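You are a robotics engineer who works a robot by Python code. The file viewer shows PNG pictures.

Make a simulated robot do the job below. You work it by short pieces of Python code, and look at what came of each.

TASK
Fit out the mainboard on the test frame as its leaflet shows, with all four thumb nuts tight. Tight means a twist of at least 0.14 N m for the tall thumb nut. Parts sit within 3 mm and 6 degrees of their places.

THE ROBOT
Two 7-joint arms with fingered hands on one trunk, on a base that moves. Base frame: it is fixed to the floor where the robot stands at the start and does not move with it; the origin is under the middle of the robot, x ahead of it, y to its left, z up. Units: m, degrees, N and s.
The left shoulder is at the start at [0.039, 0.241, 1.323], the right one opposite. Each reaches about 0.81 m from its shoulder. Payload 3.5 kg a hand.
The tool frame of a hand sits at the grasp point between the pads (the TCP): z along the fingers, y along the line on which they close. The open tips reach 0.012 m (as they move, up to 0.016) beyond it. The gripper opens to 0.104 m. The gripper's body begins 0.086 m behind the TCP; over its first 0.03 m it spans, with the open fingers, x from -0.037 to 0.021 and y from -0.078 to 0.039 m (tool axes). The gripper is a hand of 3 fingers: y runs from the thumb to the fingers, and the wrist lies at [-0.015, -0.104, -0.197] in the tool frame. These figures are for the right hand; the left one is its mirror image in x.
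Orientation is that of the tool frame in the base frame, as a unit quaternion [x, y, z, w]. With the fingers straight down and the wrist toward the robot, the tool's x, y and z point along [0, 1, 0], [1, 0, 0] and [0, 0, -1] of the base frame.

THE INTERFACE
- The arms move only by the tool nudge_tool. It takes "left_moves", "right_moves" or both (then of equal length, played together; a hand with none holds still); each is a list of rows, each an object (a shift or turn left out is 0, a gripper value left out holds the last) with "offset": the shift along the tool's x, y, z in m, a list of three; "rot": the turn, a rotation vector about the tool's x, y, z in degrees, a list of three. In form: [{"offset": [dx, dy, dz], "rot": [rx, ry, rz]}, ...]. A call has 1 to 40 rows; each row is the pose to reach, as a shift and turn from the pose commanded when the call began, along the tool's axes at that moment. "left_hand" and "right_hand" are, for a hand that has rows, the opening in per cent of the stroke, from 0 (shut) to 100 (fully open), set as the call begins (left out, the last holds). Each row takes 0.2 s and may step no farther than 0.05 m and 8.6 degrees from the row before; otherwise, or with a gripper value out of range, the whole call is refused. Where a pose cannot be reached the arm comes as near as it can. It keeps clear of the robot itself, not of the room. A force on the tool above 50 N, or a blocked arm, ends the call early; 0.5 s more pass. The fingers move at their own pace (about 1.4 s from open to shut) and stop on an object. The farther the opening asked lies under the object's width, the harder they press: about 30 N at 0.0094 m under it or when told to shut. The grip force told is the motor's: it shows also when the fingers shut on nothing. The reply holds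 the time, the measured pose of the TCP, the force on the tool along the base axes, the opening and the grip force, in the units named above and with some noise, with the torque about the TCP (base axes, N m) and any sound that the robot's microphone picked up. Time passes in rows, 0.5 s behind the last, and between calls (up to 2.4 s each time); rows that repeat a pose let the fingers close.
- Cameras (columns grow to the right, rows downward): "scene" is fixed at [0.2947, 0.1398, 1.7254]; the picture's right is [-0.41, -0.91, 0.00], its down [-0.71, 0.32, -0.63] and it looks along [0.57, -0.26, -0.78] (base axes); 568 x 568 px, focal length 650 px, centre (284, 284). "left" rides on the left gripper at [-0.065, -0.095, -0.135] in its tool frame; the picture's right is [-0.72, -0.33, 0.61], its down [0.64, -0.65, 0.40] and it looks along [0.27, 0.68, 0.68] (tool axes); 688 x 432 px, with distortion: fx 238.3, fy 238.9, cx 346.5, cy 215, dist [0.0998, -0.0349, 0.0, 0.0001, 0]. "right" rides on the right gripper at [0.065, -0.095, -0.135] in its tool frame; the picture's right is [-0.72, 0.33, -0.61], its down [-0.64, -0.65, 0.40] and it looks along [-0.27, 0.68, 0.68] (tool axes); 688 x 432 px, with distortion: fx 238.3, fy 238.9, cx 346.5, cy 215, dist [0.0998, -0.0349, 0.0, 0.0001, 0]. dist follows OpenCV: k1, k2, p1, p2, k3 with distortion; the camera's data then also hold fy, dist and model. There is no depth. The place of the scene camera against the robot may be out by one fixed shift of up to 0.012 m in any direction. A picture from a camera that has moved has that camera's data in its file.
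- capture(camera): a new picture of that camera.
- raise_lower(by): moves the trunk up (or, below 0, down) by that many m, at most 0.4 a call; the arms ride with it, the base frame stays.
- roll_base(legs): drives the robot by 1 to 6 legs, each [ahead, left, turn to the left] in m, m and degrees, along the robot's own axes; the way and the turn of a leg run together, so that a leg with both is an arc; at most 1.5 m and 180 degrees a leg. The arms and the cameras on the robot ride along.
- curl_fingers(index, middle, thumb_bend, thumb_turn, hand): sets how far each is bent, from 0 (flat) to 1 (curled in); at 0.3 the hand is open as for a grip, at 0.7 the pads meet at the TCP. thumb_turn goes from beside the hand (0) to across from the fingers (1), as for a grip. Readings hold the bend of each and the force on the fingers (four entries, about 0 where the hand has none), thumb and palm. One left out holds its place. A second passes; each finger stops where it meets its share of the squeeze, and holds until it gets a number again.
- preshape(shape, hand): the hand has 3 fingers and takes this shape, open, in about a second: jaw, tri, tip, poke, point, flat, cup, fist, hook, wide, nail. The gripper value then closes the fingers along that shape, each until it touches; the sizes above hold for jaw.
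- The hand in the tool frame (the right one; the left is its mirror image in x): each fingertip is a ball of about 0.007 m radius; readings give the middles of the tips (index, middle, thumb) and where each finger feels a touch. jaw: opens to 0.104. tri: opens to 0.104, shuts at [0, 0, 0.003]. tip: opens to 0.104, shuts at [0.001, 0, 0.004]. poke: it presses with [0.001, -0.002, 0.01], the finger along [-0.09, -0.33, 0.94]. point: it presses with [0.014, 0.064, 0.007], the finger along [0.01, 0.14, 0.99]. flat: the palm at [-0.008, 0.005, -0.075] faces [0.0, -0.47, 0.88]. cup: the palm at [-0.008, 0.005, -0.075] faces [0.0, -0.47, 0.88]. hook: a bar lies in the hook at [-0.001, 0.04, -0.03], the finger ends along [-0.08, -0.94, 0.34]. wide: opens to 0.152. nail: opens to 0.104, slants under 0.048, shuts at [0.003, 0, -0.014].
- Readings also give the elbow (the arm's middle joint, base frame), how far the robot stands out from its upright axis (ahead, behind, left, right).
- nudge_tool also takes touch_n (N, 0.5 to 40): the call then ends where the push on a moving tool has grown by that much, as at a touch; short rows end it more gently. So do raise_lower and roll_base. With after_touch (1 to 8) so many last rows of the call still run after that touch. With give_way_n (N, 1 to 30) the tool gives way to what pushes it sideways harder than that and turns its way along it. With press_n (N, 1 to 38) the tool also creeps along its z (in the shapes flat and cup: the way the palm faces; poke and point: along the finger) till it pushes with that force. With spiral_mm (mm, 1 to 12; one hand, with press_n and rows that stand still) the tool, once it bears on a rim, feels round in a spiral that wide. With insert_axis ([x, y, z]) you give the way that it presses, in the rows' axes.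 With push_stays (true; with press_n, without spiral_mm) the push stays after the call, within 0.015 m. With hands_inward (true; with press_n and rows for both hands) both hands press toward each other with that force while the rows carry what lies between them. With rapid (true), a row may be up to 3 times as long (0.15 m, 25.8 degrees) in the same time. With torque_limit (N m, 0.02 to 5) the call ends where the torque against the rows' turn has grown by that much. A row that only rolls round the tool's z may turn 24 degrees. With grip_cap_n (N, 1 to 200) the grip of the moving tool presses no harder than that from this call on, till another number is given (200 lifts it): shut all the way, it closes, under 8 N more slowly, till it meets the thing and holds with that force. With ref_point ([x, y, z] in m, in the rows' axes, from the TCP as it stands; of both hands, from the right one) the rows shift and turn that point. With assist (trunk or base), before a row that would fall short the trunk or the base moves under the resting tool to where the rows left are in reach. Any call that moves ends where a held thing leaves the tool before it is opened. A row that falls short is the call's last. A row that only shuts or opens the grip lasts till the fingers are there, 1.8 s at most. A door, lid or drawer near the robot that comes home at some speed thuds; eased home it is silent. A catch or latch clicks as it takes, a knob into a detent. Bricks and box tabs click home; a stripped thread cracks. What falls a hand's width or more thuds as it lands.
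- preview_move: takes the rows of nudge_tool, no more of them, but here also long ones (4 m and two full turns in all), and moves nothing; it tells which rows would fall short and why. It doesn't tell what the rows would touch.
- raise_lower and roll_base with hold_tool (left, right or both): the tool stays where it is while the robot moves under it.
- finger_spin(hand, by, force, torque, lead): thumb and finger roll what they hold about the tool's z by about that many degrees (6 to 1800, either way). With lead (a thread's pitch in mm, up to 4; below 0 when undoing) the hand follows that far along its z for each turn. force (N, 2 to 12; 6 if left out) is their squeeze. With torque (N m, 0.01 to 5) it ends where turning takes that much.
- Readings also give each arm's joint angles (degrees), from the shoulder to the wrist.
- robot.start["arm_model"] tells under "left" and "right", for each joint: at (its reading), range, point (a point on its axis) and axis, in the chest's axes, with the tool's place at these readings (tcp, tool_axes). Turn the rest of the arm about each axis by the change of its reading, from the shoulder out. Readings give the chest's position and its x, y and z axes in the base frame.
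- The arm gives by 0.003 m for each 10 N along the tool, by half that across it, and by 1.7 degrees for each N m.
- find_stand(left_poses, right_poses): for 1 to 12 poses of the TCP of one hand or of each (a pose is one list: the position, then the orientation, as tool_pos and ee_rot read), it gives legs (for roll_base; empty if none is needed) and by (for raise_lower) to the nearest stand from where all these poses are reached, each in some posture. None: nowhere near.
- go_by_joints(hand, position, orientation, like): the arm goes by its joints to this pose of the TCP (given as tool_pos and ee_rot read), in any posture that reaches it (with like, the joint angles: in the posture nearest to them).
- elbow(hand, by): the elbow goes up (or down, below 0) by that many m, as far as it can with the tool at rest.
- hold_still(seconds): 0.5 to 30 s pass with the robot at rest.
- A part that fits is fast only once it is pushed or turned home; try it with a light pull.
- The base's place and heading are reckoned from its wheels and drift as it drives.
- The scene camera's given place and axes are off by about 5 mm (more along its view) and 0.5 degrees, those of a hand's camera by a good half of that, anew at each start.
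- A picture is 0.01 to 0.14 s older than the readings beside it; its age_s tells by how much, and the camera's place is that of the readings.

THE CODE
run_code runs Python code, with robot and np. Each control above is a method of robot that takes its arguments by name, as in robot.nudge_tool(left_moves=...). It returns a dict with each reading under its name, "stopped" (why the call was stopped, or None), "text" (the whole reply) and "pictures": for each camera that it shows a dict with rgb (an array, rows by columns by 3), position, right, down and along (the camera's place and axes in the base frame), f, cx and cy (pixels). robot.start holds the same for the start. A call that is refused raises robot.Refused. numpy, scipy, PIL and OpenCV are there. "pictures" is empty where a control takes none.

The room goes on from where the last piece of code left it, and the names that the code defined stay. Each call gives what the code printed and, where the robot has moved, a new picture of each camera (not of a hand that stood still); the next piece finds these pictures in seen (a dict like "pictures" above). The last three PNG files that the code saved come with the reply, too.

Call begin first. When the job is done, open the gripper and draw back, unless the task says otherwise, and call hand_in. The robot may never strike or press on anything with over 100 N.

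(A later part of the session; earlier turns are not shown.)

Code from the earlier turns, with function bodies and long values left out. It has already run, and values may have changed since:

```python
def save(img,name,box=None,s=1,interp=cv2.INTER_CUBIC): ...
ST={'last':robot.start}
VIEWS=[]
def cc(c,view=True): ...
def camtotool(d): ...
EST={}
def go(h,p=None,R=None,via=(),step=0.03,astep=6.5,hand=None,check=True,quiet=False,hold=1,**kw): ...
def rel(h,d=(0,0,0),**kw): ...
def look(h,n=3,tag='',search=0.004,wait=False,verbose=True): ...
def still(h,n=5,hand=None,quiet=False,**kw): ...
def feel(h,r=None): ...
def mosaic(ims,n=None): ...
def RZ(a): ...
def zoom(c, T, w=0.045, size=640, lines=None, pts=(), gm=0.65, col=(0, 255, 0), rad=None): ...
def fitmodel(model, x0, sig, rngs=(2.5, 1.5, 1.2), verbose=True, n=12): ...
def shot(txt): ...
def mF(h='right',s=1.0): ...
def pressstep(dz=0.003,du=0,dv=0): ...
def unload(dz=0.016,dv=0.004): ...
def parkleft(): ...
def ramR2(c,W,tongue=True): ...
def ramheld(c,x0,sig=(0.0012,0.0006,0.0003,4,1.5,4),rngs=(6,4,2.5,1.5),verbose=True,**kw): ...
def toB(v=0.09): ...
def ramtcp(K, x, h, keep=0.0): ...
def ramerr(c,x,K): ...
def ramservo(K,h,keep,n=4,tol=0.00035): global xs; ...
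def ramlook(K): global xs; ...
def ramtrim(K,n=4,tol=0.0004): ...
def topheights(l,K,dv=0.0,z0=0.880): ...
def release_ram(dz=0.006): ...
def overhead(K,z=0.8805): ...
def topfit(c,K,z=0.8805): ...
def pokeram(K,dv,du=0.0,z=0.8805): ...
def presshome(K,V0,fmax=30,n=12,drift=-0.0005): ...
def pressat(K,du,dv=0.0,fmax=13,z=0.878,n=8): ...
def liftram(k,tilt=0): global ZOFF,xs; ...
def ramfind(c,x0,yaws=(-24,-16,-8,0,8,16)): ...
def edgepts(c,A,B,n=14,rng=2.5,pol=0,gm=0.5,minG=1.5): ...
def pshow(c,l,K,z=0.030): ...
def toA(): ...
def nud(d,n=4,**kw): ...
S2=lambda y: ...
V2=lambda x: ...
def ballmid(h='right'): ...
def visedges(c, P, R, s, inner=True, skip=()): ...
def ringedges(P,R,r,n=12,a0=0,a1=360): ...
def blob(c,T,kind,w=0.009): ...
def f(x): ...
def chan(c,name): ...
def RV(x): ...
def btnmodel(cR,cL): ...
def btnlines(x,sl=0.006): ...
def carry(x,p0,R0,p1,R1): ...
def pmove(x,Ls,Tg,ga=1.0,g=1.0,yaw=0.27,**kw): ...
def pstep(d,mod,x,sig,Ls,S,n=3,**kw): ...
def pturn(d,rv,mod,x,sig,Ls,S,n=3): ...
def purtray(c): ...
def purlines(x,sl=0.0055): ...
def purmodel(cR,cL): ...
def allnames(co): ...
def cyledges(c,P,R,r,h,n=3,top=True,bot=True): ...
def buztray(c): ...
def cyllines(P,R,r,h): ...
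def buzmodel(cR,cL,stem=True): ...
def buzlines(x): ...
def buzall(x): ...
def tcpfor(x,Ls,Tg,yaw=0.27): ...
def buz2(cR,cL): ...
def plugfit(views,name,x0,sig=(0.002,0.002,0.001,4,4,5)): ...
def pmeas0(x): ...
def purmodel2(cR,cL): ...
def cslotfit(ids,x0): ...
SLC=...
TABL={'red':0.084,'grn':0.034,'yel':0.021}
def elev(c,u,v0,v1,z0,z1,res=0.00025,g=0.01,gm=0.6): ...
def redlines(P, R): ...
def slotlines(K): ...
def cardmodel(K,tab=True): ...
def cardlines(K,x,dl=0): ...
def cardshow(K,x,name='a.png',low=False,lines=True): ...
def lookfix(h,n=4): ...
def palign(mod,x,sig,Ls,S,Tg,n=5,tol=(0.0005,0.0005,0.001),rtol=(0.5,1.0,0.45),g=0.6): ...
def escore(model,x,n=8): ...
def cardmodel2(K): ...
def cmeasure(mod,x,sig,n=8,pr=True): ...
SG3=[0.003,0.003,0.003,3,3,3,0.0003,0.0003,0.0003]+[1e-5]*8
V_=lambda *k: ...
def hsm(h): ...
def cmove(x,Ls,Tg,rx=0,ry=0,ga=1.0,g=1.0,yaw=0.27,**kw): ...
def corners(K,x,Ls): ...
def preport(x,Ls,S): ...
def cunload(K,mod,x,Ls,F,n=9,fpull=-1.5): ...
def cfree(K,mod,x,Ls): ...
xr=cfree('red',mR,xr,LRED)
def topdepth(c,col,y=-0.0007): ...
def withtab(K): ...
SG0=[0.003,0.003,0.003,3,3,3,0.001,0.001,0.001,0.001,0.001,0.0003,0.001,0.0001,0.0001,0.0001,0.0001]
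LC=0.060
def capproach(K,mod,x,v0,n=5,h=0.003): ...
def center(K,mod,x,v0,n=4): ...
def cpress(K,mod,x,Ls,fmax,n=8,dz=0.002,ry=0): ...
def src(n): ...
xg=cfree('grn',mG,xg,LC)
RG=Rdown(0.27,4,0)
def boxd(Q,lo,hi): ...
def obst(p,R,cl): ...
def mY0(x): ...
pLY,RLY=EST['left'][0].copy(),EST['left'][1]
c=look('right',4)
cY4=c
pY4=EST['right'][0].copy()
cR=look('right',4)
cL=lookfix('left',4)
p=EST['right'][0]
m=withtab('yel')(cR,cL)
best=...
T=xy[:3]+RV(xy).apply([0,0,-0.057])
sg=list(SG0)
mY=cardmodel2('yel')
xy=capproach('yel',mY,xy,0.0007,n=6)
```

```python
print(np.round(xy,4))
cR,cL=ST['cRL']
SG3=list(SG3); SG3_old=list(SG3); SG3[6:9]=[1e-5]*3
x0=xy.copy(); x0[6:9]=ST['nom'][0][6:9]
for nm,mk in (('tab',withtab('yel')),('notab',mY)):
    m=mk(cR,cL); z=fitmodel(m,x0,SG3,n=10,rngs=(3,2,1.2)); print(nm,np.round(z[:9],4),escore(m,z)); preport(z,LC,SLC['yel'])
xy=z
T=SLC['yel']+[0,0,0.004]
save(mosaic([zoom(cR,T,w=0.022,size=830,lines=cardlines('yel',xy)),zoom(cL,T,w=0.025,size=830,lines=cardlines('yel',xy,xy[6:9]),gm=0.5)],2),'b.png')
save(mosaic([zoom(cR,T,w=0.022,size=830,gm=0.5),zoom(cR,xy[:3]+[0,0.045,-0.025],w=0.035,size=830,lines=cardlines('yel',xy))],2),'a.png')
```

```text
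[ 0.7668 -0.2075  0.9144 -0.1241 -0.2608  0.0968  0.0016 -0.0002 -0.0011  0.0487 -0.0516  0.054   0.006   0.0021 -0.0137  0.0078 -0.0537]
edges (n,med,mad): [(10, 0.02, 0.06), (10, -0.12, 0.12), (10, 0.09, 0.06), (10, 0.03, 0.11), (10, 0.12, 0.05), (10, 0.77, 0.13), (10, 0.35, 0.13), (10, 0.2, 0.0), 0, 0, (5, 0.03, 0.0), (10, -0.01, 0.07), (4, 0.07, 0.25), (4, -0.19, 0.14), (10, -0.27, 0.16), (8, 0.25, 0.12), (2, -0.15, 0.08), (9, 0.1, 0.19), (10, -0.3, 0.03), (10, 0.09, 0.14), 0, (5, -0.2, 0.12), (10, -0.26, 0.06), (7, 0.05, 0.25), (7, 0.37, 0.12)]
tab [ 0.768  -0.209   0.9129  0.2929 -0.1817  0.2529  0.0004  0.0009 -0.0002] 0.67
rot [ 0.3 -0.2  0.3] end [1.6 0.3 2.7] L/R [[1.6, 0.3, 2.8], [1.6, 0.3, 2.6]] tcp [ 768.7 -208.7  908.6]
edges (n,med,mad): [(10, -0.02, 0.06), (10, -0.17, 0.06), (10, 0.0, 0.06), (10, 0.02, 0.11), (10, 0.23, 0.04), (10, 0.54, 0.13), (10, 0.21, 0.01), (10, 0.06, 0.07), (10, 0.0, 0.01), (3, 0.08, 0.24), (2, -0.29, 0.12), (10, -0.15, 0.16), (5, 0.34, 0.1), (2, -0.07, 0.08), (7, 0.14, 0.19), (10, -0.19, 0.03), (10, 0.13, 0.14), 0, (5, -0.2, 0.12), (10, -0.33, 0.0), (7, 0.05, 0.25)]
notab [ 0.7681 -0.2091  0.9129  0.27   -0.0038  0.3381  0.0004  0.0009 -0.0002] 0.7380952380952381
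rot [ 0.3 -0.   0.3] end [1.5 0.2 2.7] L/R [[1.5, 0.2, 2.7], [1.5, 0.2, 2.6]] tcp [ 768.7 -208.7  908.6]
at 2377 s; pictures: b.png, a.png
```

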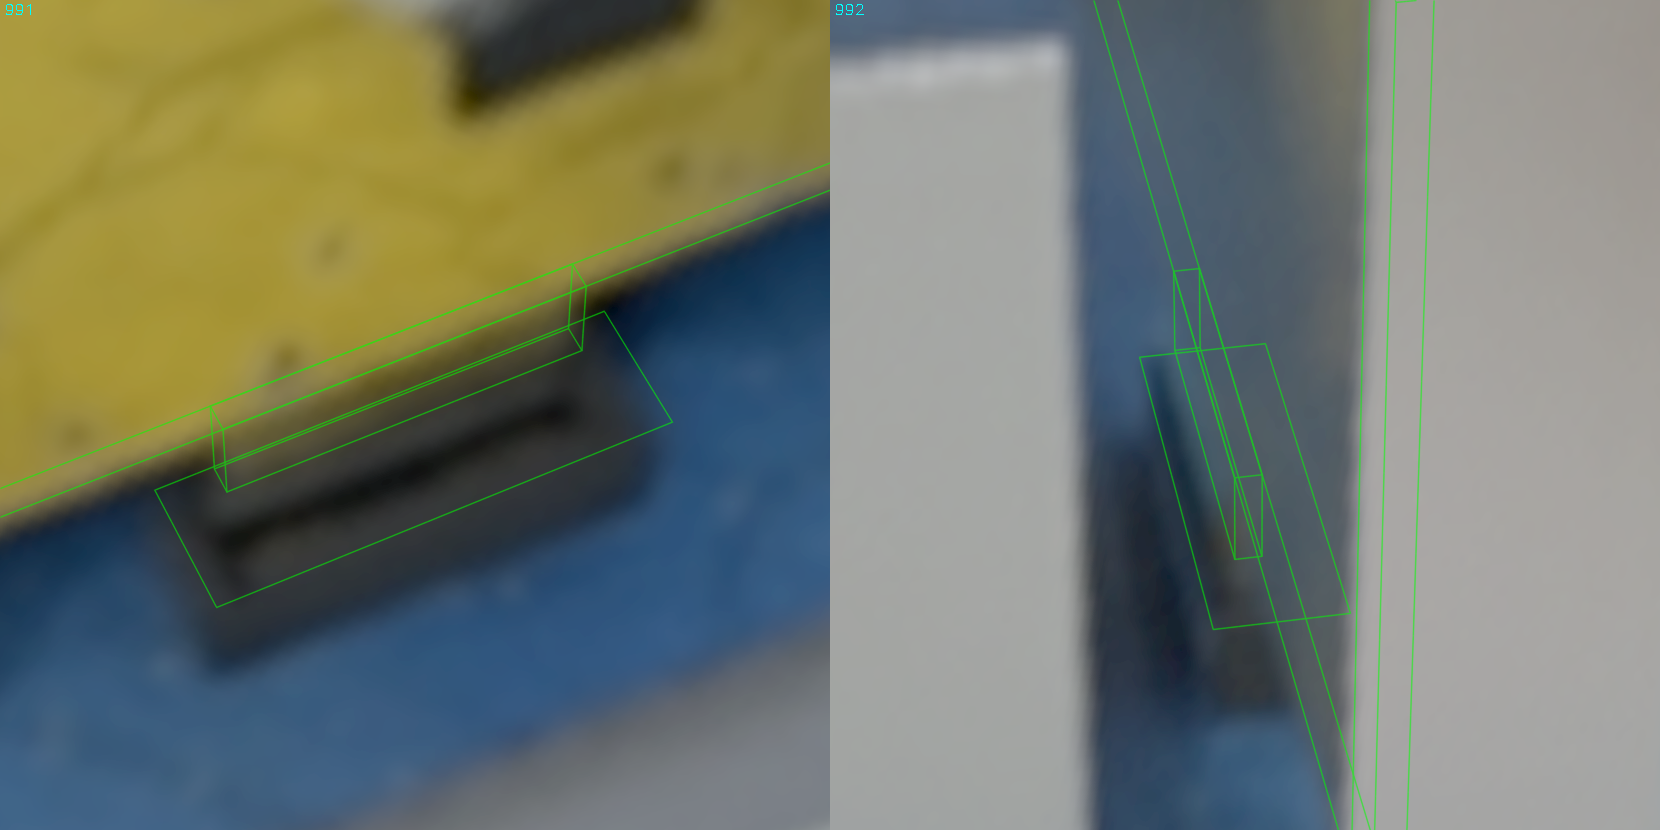

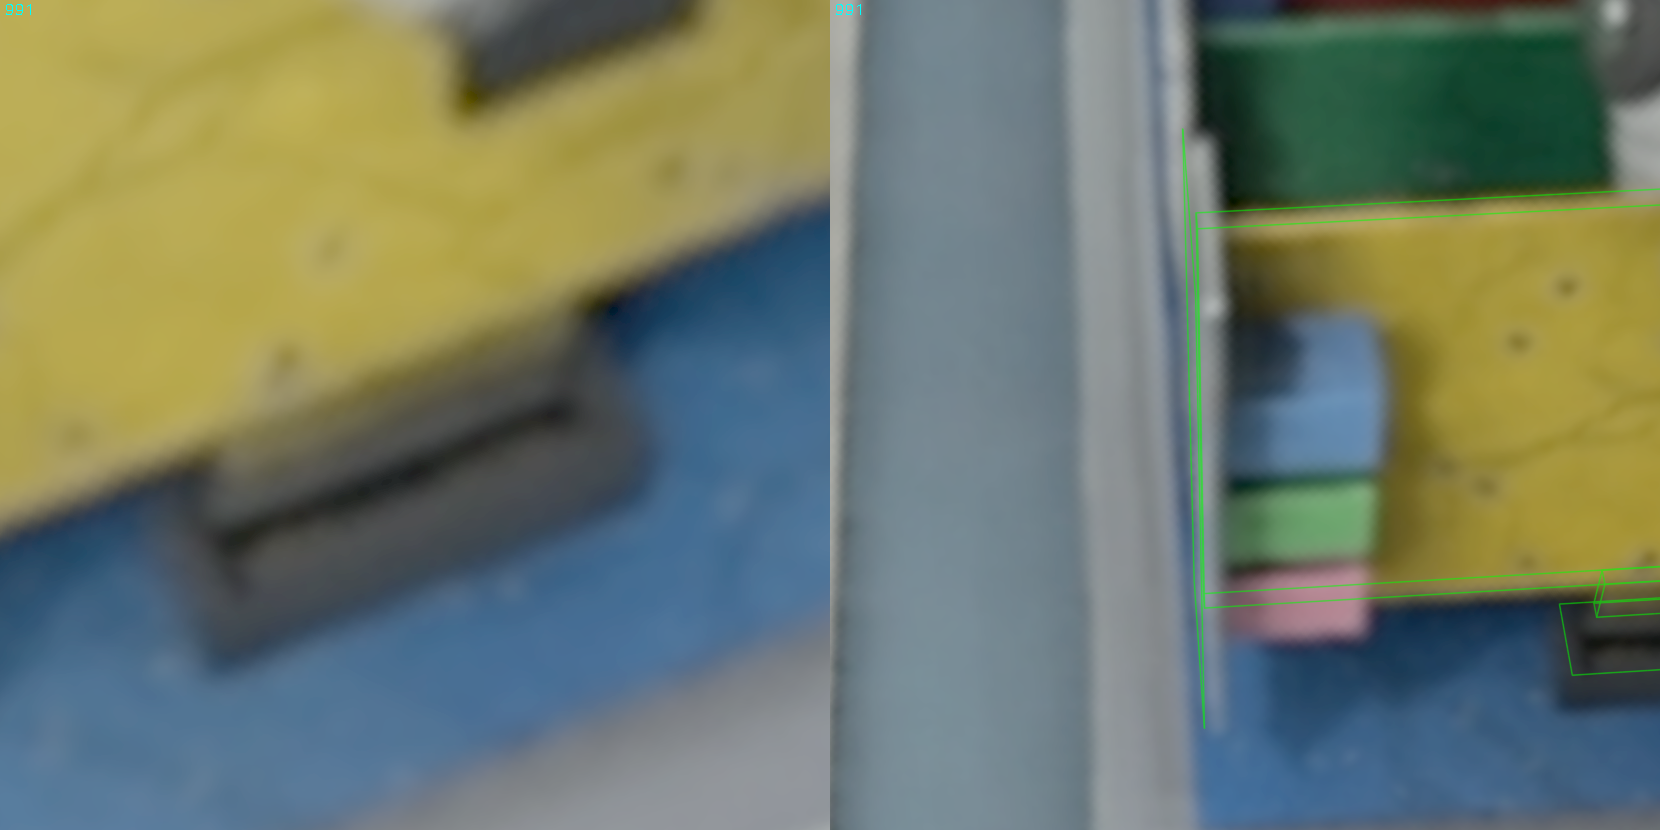

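```python
def slotfit(K,views):
    S=SLC[K]; Rb=RZ(0.27); w=0.00405
    def m(x):
        Sx=lambda *k:S+Rb.apply(np.array(k)+[x[0],x[1],0]); l=x[2]; D=lambda *k:('dark',np.array(k,float)); E=[]
        for c in views:
            E+=[(c,Sx(-w*0.8,-l,0),Sx(w*0.2,-l,0),D(0,1,0)),(c,Sx(-w*0.8,l,-0.0072),Sx(w*0.4,l,-0.0072),D(0,-1,0)),(c,Sx(-w,l-0.003,-0.0072),Sx(-w,-l+0.003,-0.0072),D(1,0,0))]
        return E
    x=fitmodel(m,[0,0,TABL[K]/2+0.003],[0.002,0.002,0.002],rngs=(2.5,1.5,1.2),n=8); print(K,[c['id'] for c in views],np.round(x*1e3,2))
for i in (979,991,931,945): slotfit('yel',[VIEWS[i]])
for i in (921,931,945): slotfit('grn',[VIEWS[i]])
# tab ends of the yellow card in the good-contrast picture 975 (card pose in hand carried over from 979)
p4,R4=camtotool(cc(VIEWS[975])); x4=carry(ST['nom'][0],*ST['nom'][1:],p4,R4)
def m4(y):
    x=x4.copy(); x[:6]=y[:6]; P=x[:3]; R=RV(x); V=lambda *k:P+R.apply(k); t=0.0008; vL,vR=x[9:11]; I=lambda *k:('yellow',R.apply(np.array(k,float))); Dk=lambda *k:('dark',R.apply(np.array(k,float))); c=VIEWS[975]
    return [(c,V(t,0.044,0),V(t,0.018,0),I(0,0,-1)),(c,V(-t,vR,-0.015),V(-t,vR,-0.05),I(0,1,0)),(c,V(-t,0.03,-0.054),V(-t,0.014,-0.054),I(0,0,1)),(c,V(-t,-0.014,-0.054),V(-t,-0.049,-0.054),I(0,0,1)),
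            (c,V(-t,0.008,-y[8]),V(-t,-0.008,-y[8]),Dk(0,0,1)),(c,V(-t,y[6],-0.056),V(-t,y[6],-0.059),Dk(0,-1,0)),(c,V(-t,y[7],-0.056),V(-t,y[7],-0.059),Dk(0,1,0))]
y=fitmodel(m4,np.r_[x4[:6],0.0105,-0.0105,0.06],[0.0005]*3+[0.5,0.5,1]+[0.002]*3,n=8); print(np.round(y[:6]-x4[:6],4),np.round(y[6:]*1e3,2))
```

```text
edges (n,med,mad): [(8, 0.04, 0.0), (8, -0.04, 0.0), (8, -0.01, 0.06)]
yel [979] [-0.17  0.82 13.42]
edges (n,med,mad): [(8, 0.0, 0.25), (8, -0.04, 0.06), (8, -0.04, 0.0)]
yel [991] [-0.22  0.67 13.39]
edges (n,med,mad): [(8, 0.03, 0.0), (8, -0.03, 0.06), (8, 0.0, 0.06)]
yel [931] [-0.18  0.75 13.44]
edges (n,med,mad): [(8, 0.04, 0.0), (8, -0.04, 0.06), (8, -0.01, 0.06)]
yel [945] [-0.17  0.74 13.4 ]
edges (n,med,mad): [(8, 0.02, 0.0), (4, 0.02, 0.06), (8, 0.03, 0.0)]
grn [921] [-0.12  0.57 20.4 ]
edges (n,med,mad): [(6, -0.01, 0.37), (7, 0.02, 0.38), (8, 0.0, 0.06)]
grn [931] [-0.15 -0.15 20.03]
edges (n,med,mad): [(8, -0.05, 0.19), (8, 0.05, 0.13), (8, -0.01, 0.06)]
grn [945] [-0.18  0.07 20.13]
edges (n,med,mad): [(8, 0.04, 0.06), (8, 0.04, 0.07), (8, -0.35, 0.19), (8, 0.03, 0.12), (8, 0.0, 0.06), (8, 0.04, 0.0), (8, -0.04, 0.0)]
[-0.      0.0001 -0.0004  0.0327 -1.0962 -1.3573] [ 10.05 -10.17  60.09]
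at 2377 s; pictures: none, as the robot has not moved
```

```python
ST['pp']=(EST['right'][0].copy(),EST['right'][1]); ST['q']=0.74; ST['qok']=0.66
xy=capproach('yel',mY,xy,0.0008,n=4)
ST['F0']=mF(s=1.0); print(ST['F0'])
cardshow('yel',xy,low=True,lines=False)
```

```text
[q 0.73/0] rot [-0.4  0.5  0.4] end [-0.6 -0.8  1.6] L/R [[-0.6, -0.7, 1.5], [-0.6, -0.7, 1.6]] tcp [ 767.3 -209.   907.2]
[q 0.73/0] rot [ 0.3 -0.2  0.5] end [-0.4  0.8  3. ] L/R [[-0.4, 0.8, 3.1], [-0.3, 0.8, 3.0]] tcp [ 766.6 -208.   908.9]
  tips [[6.1, 6.5, 3.5], [-9.9, 4.9, 4.2], [-0.4, -4.9, 3.2]] ff [12.9, 7.5, 0.0, 0.0, 20.1, 0.0]
[-0.3062 -0.0792 -0.43  ]
at 2379 s; pictures: scene, a.png
```

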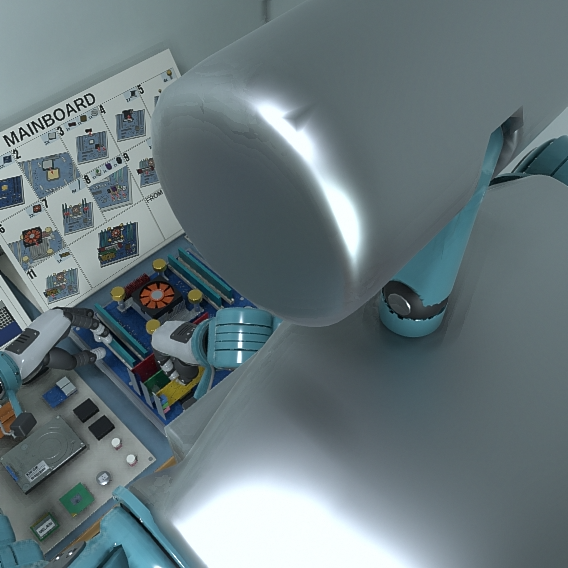

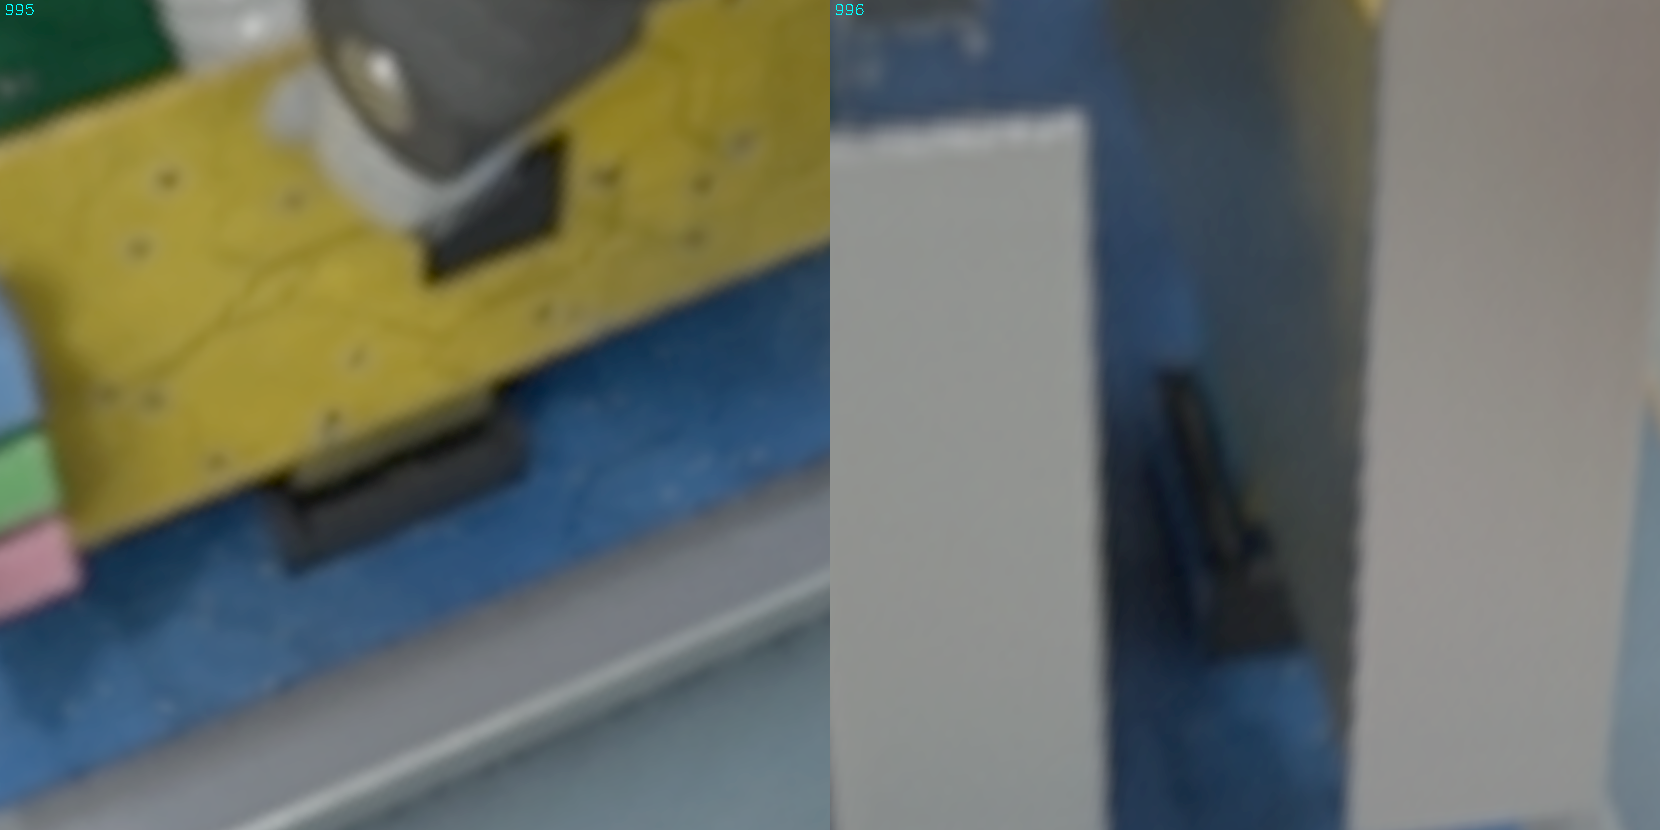

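```python
xy=center('yel',mY,xy,0.0008); feel('right')
e=corners('yel',xy,LC).mean(0)
if abs(e[0]+0.0002)<0.0007 and abs(e[1]-0.0008)<0.0006:
    xy,F,r=cpress('yel',mY,xy,LC,9,n=4,dz=0.002,ry=-0.3)
cardshow('yel',xy,low=True,lines=False)
```

```text
[q 0.74/0] F [0.3 0.  0. ] None None rot [0.3 0.1 0.5] end [-0.5  1.   2.3] L/R [[-0.6, 1.0, 2.4], [-0.5, 1.0, 2.2]] tcp [ 766.8 -207.9  908.1]
[q 0.74/0] F [ 0.1 -0.1  2.1] None None rot [0.  0.  0.3] end [-0.5  0.8  1.3] L/R [[-0.5, 0.8, 1.3], [-0.5, 0.8, 1.3]] tcp [ 766.7 -207.8  907.1]
[q 0.71/0] F [0.3 0.4 4.1] None None rot [-0.3  0.3  0.1] end [-0.7  0.7  0.4] L/R [[-0.6, 0.7, 0.3], [-0.7, 0.7, 0.4]] tcp [ 766.7 -207.9  906.2]
  tips [[6.1, 6.5, 3.5], [-9.9, 4.9, 4.2], [0.9, -5.0, 3.0]] ff [13.0, 7.2, 0.1, 0.0, 20.3, 0.0]
[q 0.70/0] F [-0.1  0.2  6.9] None None rot [1.3 0.1 0.2] end [-0.5  0.8 -0.3] L/R [[-0.4, 0.8, -0.0], [-0.5, 0.8, -0.5]] tcp [ 766.8 -209.2  905.3]
[q 0.71/0] F [0.3 0.4 9.2] None None rot [ 0.2 -0.3  0.1] end [-0.4  0.7 -0.8] L/R [[-0.4, 0.7, -0.8], [-0.4, 0.7, -0.8]] tcp [ 766.3 -208.   904.7]
  tips [[6.1, 6.5, 3.5], [-9.9, 4.9, 4.2], [0.9, -5.0, 3.0]] ff [13.5, 7.6, 0.0, 0.1, 21.2, 0.0]
at 2387 s; pictures: scene, right, a.png
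```

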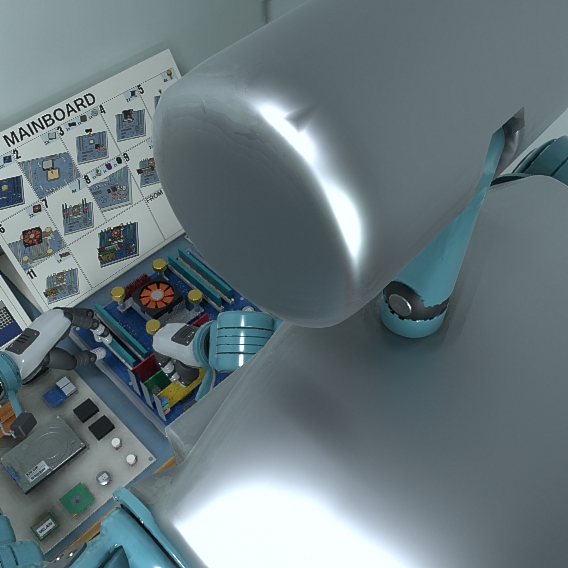

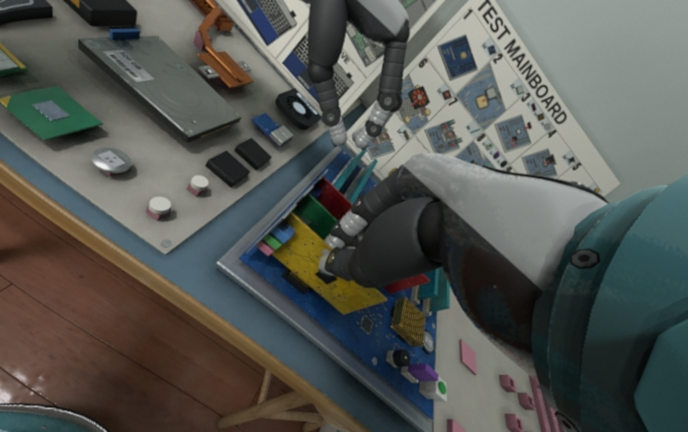

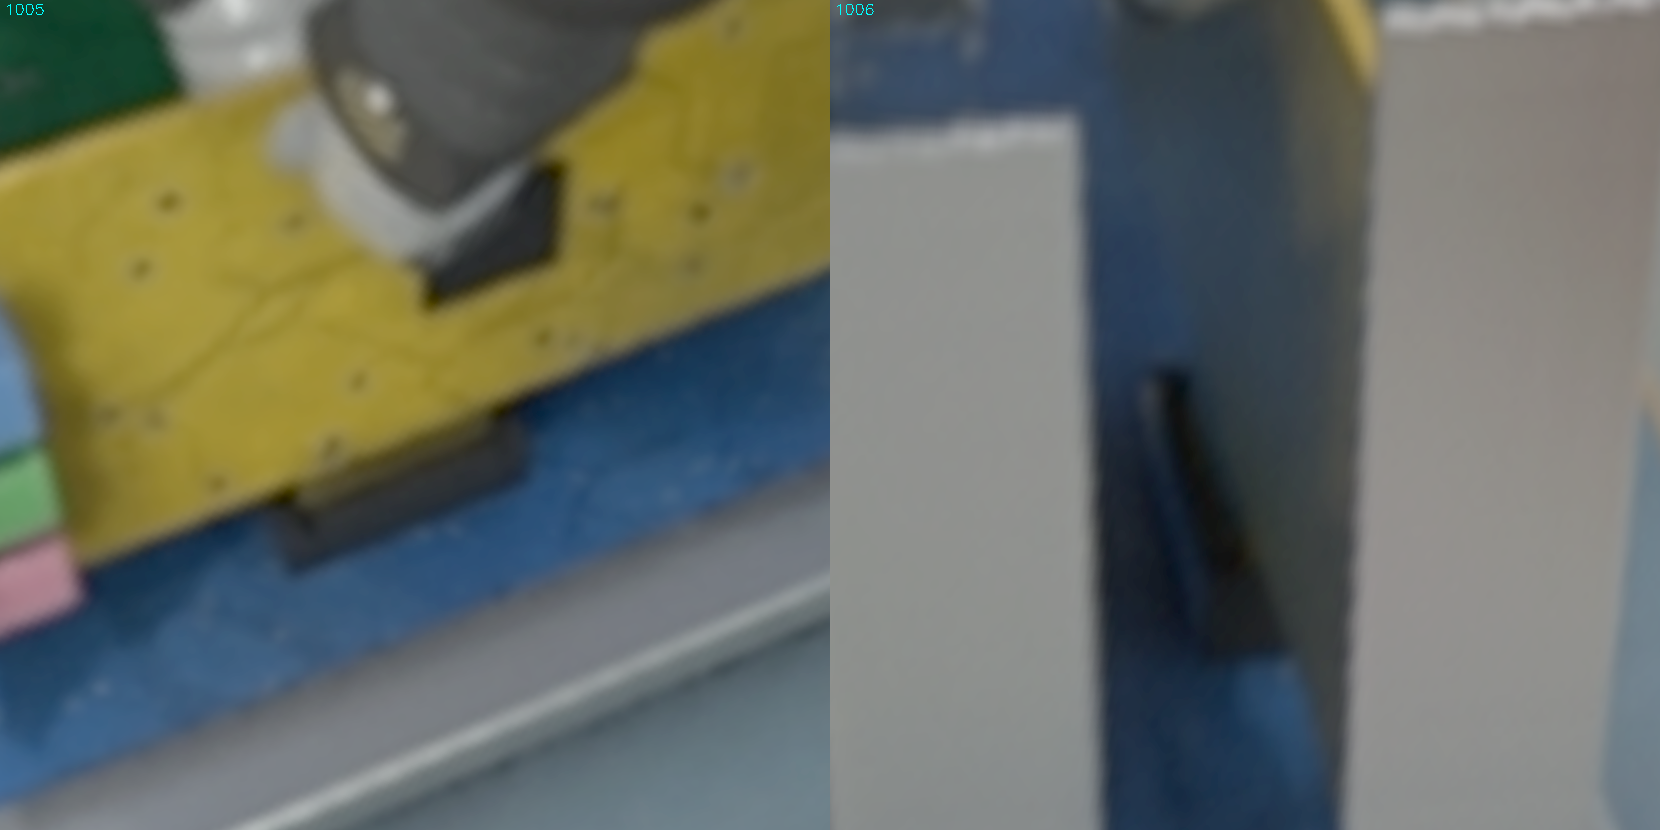

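```python
xy,F,r=cpress('yel',mY,xy,LC,18,n=6,dz=0.002,ry=-0.3)
print(r.get('right_touch'))
cardshow('yel',xy,low=True,lines=False); cardshow('yel',xy,'b.png',lines=False)
```

```text
[q 0.67/0] F [-0.3 -0.1 11.8] None None rot [0.2 0.6 0.1] end [-0.3  0.7 -1.8] L/R [[-0.3, 0.7, -1.8], [-0.4, 0.7, -1.9]] tcp [ 767.1 -207.9  903.7]
[q 0.72/0] F [ 0.1  0.1 13.8] None None rot [-0.9 -0.5 -0.1] end [-0.2  0.5 -2.6] L/R [[-0.1, 0.5, -2.8], [-0.3, 0.5, -2.4]] tcp [ 766.3 -207.2  902.6]
[q 0.68/0] F [ 0.3  0.4 15.7] None None rot [-0.  -0.1  0. ] end [-0.1  0.5 -3. ] L/R [[-0.1, 0.5, -3.0], [-0.2, 0.5, -3.0]] tcp [ 766.6 -207.8  902.3]
[q 0.71/0] F [-0.2  1.4 14.1] snap None rot [ 0.3 -0.   0. ] end [-0.2  0.5 -5.7] L/R [[-0.2, 0.5, -5.6], [-0.2, 0.5, -5.8]] tcp [ 766.5 -208.1  899.9]
  tips [[6.1, 6.5, 3.5], [-9.9, 4.9, 4.2], [0.9, -5.0, 3.0]] ff [13.9, 8.0, 0.0, 0.0, 22.1, 0.0]
[[0.0059, 0.002, 0.0029], [-0.0103, 0.0009, 0.0043], [0.0005, 0.0005, 0.003]]
at 2393 s; pictures: scene, right, a.png, b.png
```

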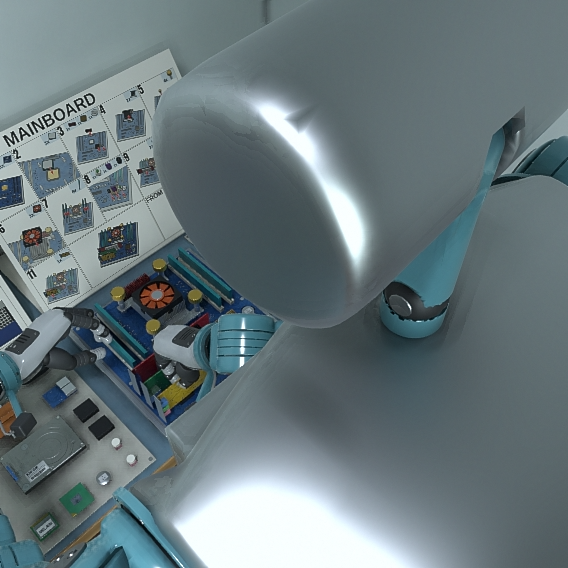

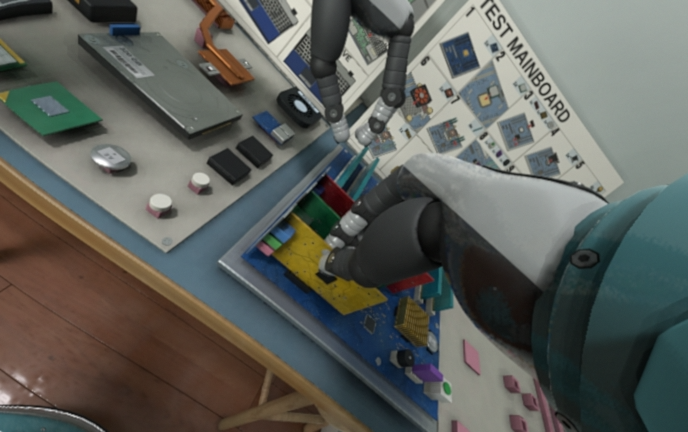

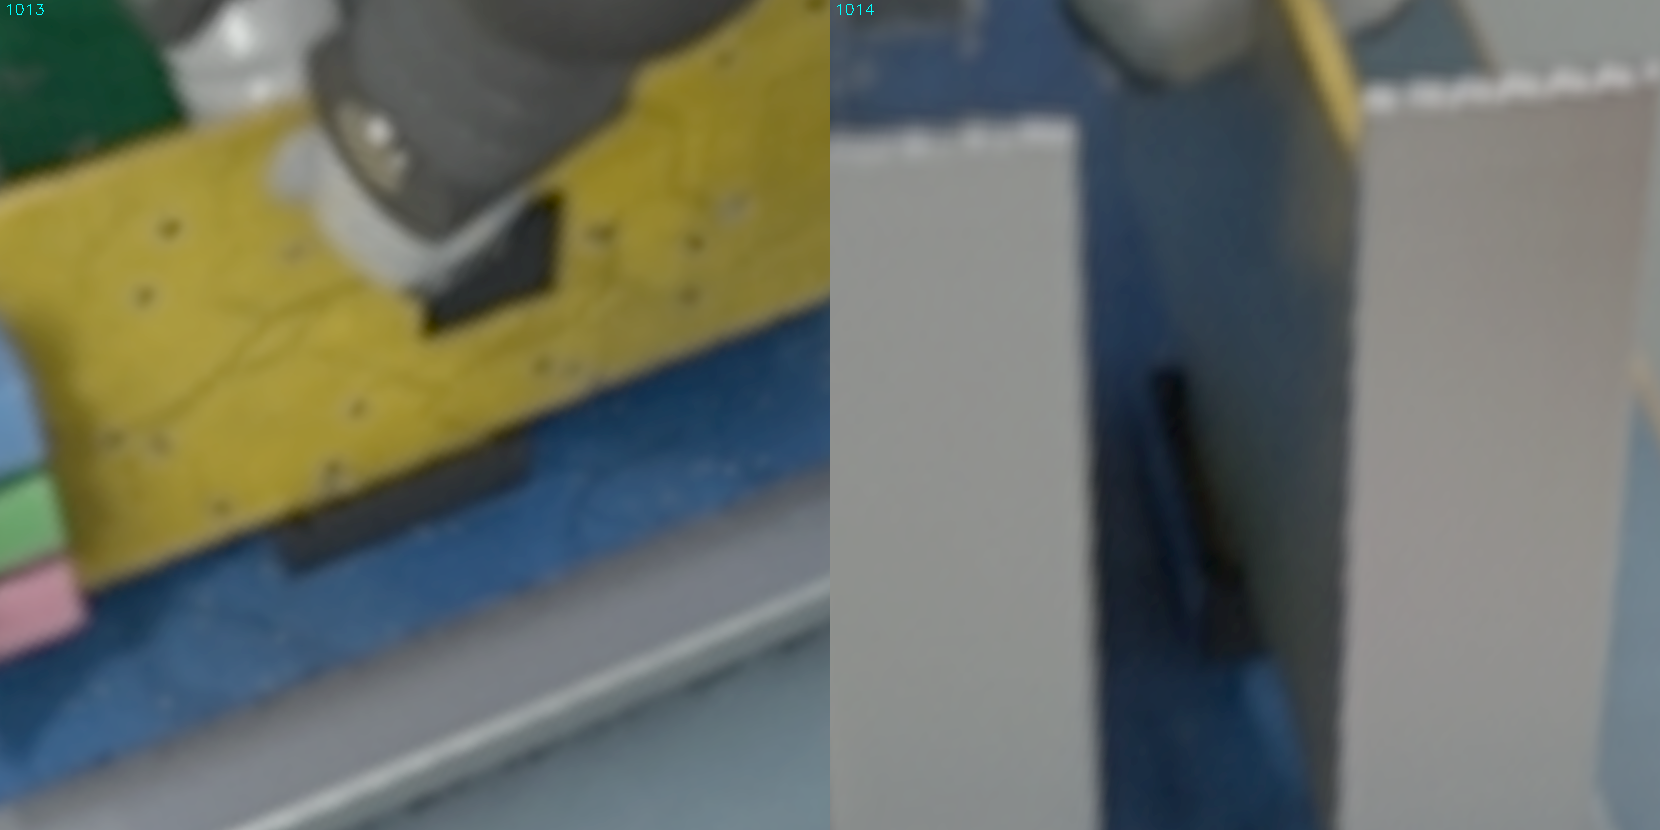

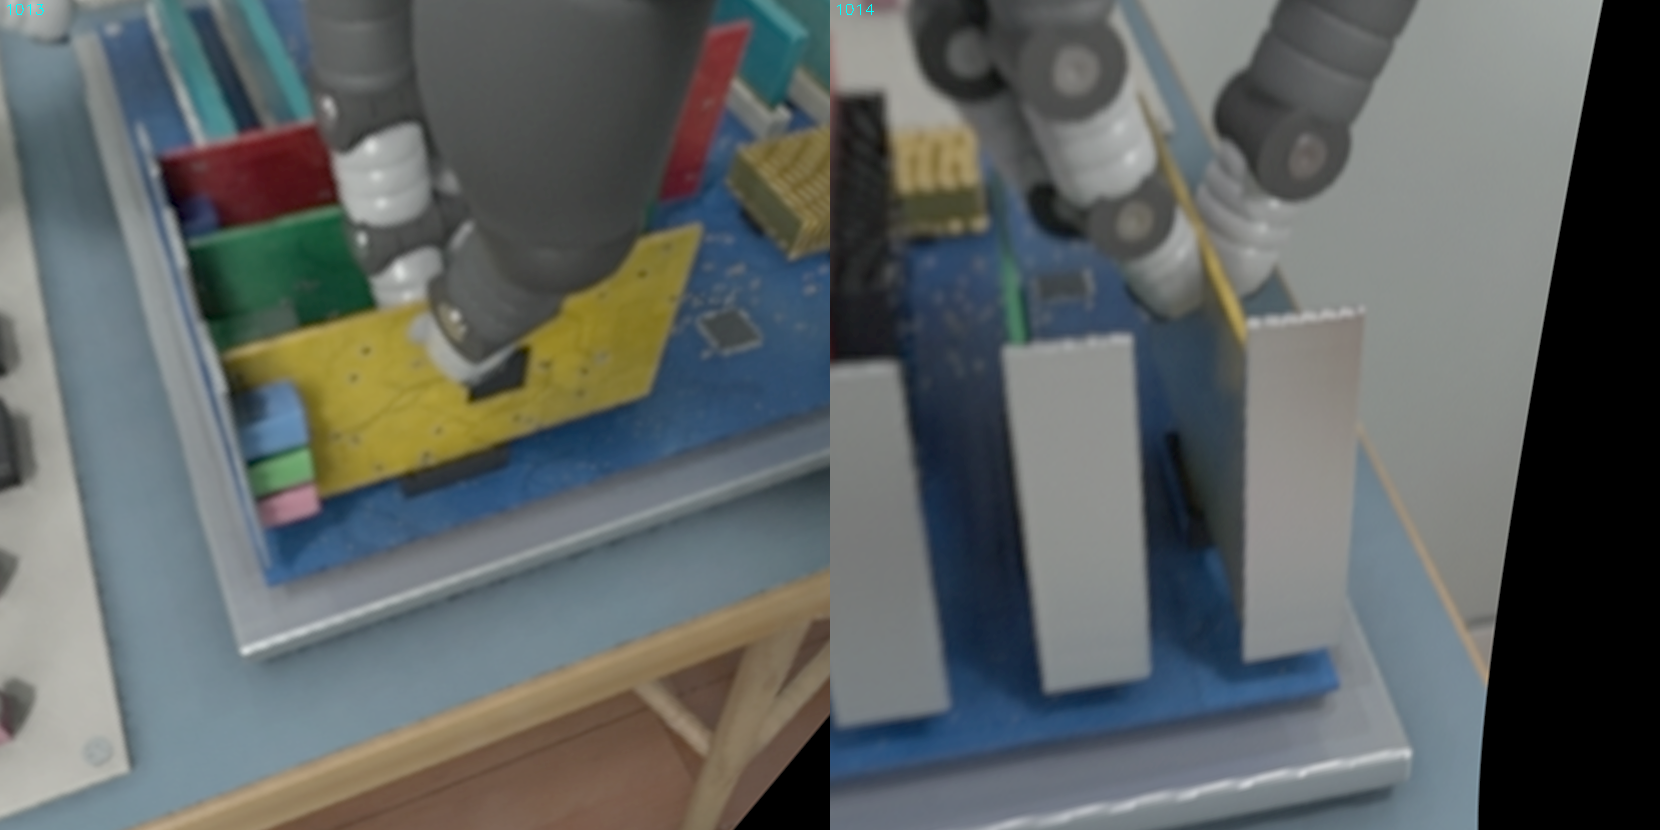

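```python
xy,F,r=cunload('yel',mY,xy,LC,F)
xy,F,r=pstep([0,0,-0.001],mY,xy,SG3,LC,SLC['yel'])
```

```text
[q 0.74/0] F [0.5 0.9 8.9] None None rot [ 0.1 -1.3  0.1] end [-0.3  0.6 -5.5] L/R [[-0.3, 0.6, -5.4], [-0.4, 0.6, -5.5]] tcp [ 765.3 -207.9  900.3]
[q 0.73/0] F [0.3 1.2 5.2] None None rot [ 0.2 -0.3  0.2] end [-0.5  0.6 -5.5] L/R [[-0.4, 0.6, -5.4], [-0.5, 0.6, -5.5]] tcp [ 766.4 -208.1  900.2]
[q 0.73/0] F [0.6 1.3 0.4] None None rot [ 0.4 -0.3  0.3] end [-0.5  0.5 -5.2] L/R [[-0.5, 0.5, -5.2], [-0.5, 0.5, -5.3]] tcp [ 766.5 -207.2  900.2]
[q 0.75/0] F [ 0.2  1.1 -1.9] None None rot [0.5 0.2 1.4] end [-0.6  1.  -4.9] L/R [[-0.8, 1.0, -4.8], [-0.4, 1.0, -5.0]] tcp [ 767.2 -208.1  900.8]
  tips [[4.1, 6.6, 3.2], [-10.9, 4.8, 4.4], [1.1, -5.0, 3.7]] ff [12.0, 6.2, 0.0, 0.0, 18.2, 0.0]
[q 0.73/0] F [ 0.4  2.6 -0.5] None None rot [0.7 0.3 0.9] end [-0.5  0.6 -4.9] L/R [[-0.6, 0.6, -4.7], [-0.4, 0.6, -5.0]] tcp [ 766.8 -206.8  900.8]
at 2401 s; pictures: scene
```

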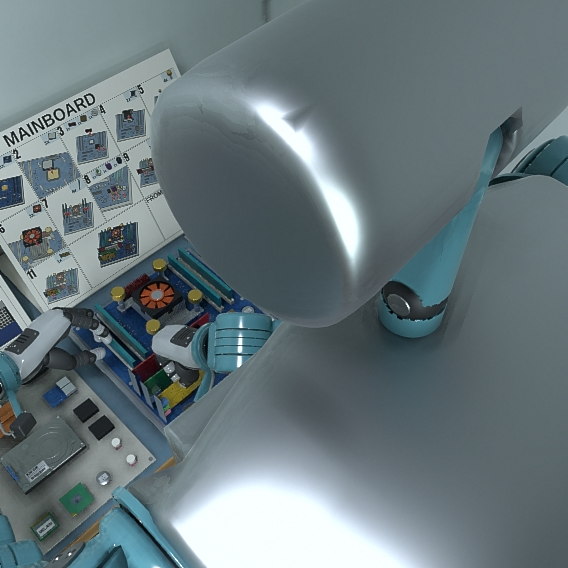

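```python
xy,F,r=pstep([0,0.0006,-0.0003],mY,xy,SG3,LC,SLC['yel'])
r=still('right',6,hand=6)
r=rel('right',(0,0,0.012),step=0.003,touch_n=4); feel('right')
r=rel('right',(0,0,0.028),step=0.007,touch_n=4); feel('right')
xy=cfree('yel',mY,xy,LC); cardshow('yel',xy,lines=False)
```

```text
[q 0.74/0] F [-0.1  0.9 -0.1] None None rot [0.8 0.4 1.1] end [-0.5  0.8 -5. ] L/R [[-0.6, 0.8, -4.9], [-0.3, 0.8, -5.2]] tcp [ 767.1 -207.   900.5]
r p=[ 765.2 -206.2  900.7] psi=4.7 z=[0.07  0.014] F=[ 0.3 -0.5 -0.7] T=[ 0.01 -0.   -0.02] op=5.1 gf=0.1 elb=[ 0.49 -0.45  1.03] q=[8, 8, -51, 111, -19, -80, 47] meanF=[-0.2  0.2  0.1]
  tips [[2.6, 7.5, 3.7], [-12.1, 10.4, 4.0], [-0.6, -9.4, 3.8]] ff [0.2, 0.1, 0.0, 0.1, 0.0, 0.0]
r p=[ 765.4 -207.   911.1] psi=4.7 z=[0.07  0.014] F=[ 0.4 -0.7 -0.3] T=[ 0.01 -0.   -0.02] op=6.4 gf=0.1 elb=[ 0.49 -0.45  1.03] q=[9, 8, -50, 113, -19, -82, 46]
  tips [[6.3, 9.3, 4.9], [-11.1, 11.3, 4.3], [-0.1, -11.7, 3.2]] ff [0.0, 0.0, 0.0, 0.1, 0.0, 0.0]
r p=[ 765.  -207.4  939.9] psi=4.7 z=[0.07  0.014] F=[ 0.9 -0.   0.1] T=[-0.04 -0.03  0.02] op=6.5 gf=0.0 elb=[ 0.5  -0.45  1.03] q=[11, 7, -50, 118, -18, -88, 44]
  tips [[6.3, 9.3, 4.9], [-11.1, 11.3, 4.3], [-0.1, -11.7, 3.2]] ff [0.0, 0.0, 0.1, 0.1, 0.1, 0.1]
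q 0.68 rot [-0.1 -1.4  1.1] end [-0.5  0.9 -4.5] L/R [[-0.6, 0.9, -4.5], [-0.3, 0.9, -4.4]] tcp [ 766.4 -208.   939.8]
at 2407 s; pictures: scene, right, a.png
```

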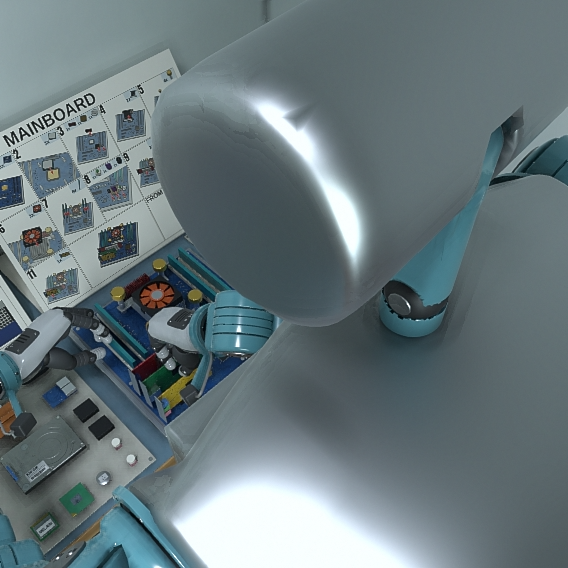

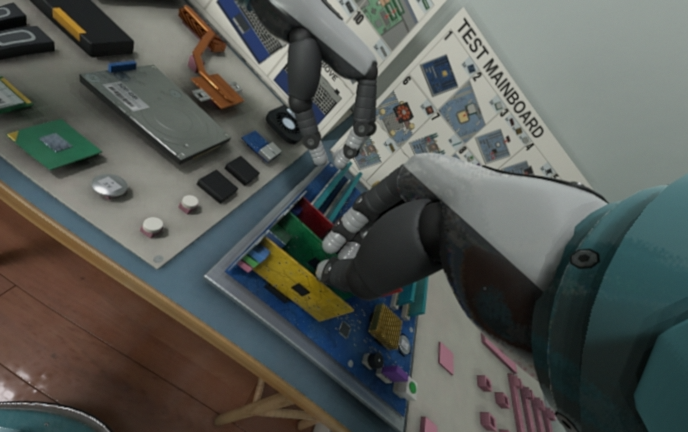

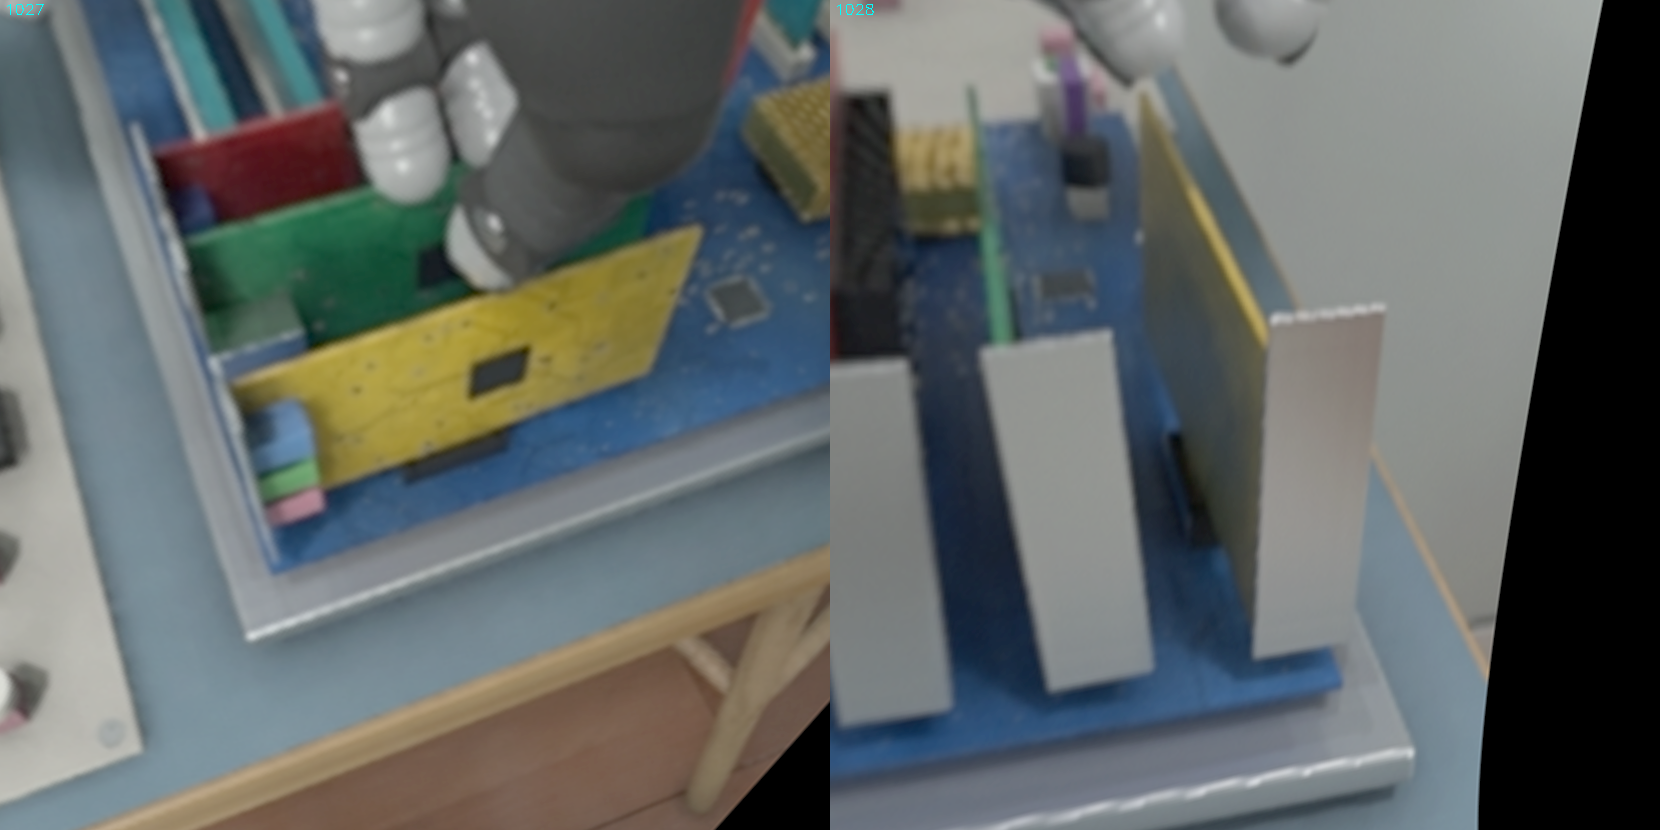

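```python
r=go('right',(0.765,-0.20,0.985),RG,step=0.012)
cR=look('right',5); cL=look('left',6)
def brk(c,x,pr=True,name=''):
    b0,b1,z1,z0=0.0022,-0.0137,0.0077,-0.0537; vL=x[9]
    def m(y):
        P=y[:3]; R=RV(y); W=lambda *k:P+R.apply(k); Wh=lambda *k:('white',R.apply(np.array(k,float))); vb=vL+0.0008; E=[]
        for uu,s in ((b0,-1),(b1,1)):
            for a,b in ((z1-0.003,-0.022),(-0.022,z0+0.003)): E.append((c,W(uu,vb,a),W(uu,vb,b),Wh(s,0,0)))
        E.append((c,W(b0-0.002,vb,z0),W(b1+0.002,vb,z0),Wh(0,0,1))); E.append((c,W(b0-0.002,vb-0.0008,z1),W(b1+0.002,vb-0.0008,z1),Wh(0,0,-1)))
        return E
    best=None
    for ry in (-2.5,0,2.5):
        y0=x[:6].copy(); y0[0]+=0.056*np.radians(ry-x[4]); y0[4]=ry
        y=fitmodel(m,y0,[0.003,1e-5,0.003,0.5,3,0.01],rngs=(5,2.5,1.2),verbose=False); sc=escore(m,y)
        if best is None or sc>best[0]: best=(sc,y)
    y=best[1]; bt=y[:3]+RV(y).apply([0,vL,z0]); tp=y[:3]+RV(y).apply([0,vL,z1])
    print(name,'q %.2f'%best[0],'rot',np.round(y[3:6],1),'bracket foot',np.round(bt*1e3,1),'top',np.round(tp*1e3,1)); return y
for nm,x in (('red',xr),('grn',xg),('yel',xy)): brk(cL,x,name=nm)
save(mosaic([zoom(cL,(0.795,-0.17,0.875),w=0.07,size=830),zoom(cR,(0.79,-0.22,0.87),w=0.09,size=830)],2),'a.png')
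```

```text
r p=[ 763.9 -198.2  986.4] psi=0.5 z=[ 0.068 -0.002] F=[-0.5 -0.6  0.3] T=[-0.01 -0.03  0.  ] op=6.5 gf=0.1 elb=[ 0.51 -0.41  1.03] q=[14, 1, -51, 121, -22, -99, 42]
locate 1029 r [4, 31] inl 35 med 0.13 dTCP mm [ 0.28 -0.04 -0.24] drot [-0.01 -0.09 -0.08]
  vis p [ 765.66 -198.67  985.27] est err [-0.79 -1.11 -0.11] psi 0.47 [0.0725 0.0005]
locate 1030 l [5, 2] inl 7 med 0.10 dTCP mm [ 0.59 -0.55 -1.1 ] drot [ 0.14 -0.04 -0.12]
  vis p [ 881.04 -154.01  922.34] est err [0.09 0.09 0.16] psi -59.41 [-0.1292 -0.6241]
red q 0.67 rot [ 1.1 -2.4  0.5] bracket foot [ 827.4 -159.5  850.6] top [ 824.8 -160.7  911.9]
grn q 0.67 rot [ 0.9  2.6 -0.9] bracket foot [ 796.8 -159.7  850.6] top [ 799.6 -160.6  911.9]
yel q 0.81 rot [ 0.4 -1.8  1.1] bracket foot [ 765.5 -159.   851.1] top [ 763.6 -159.4  912.4]
at 2409 s; pictures: scene, right, a.png
```

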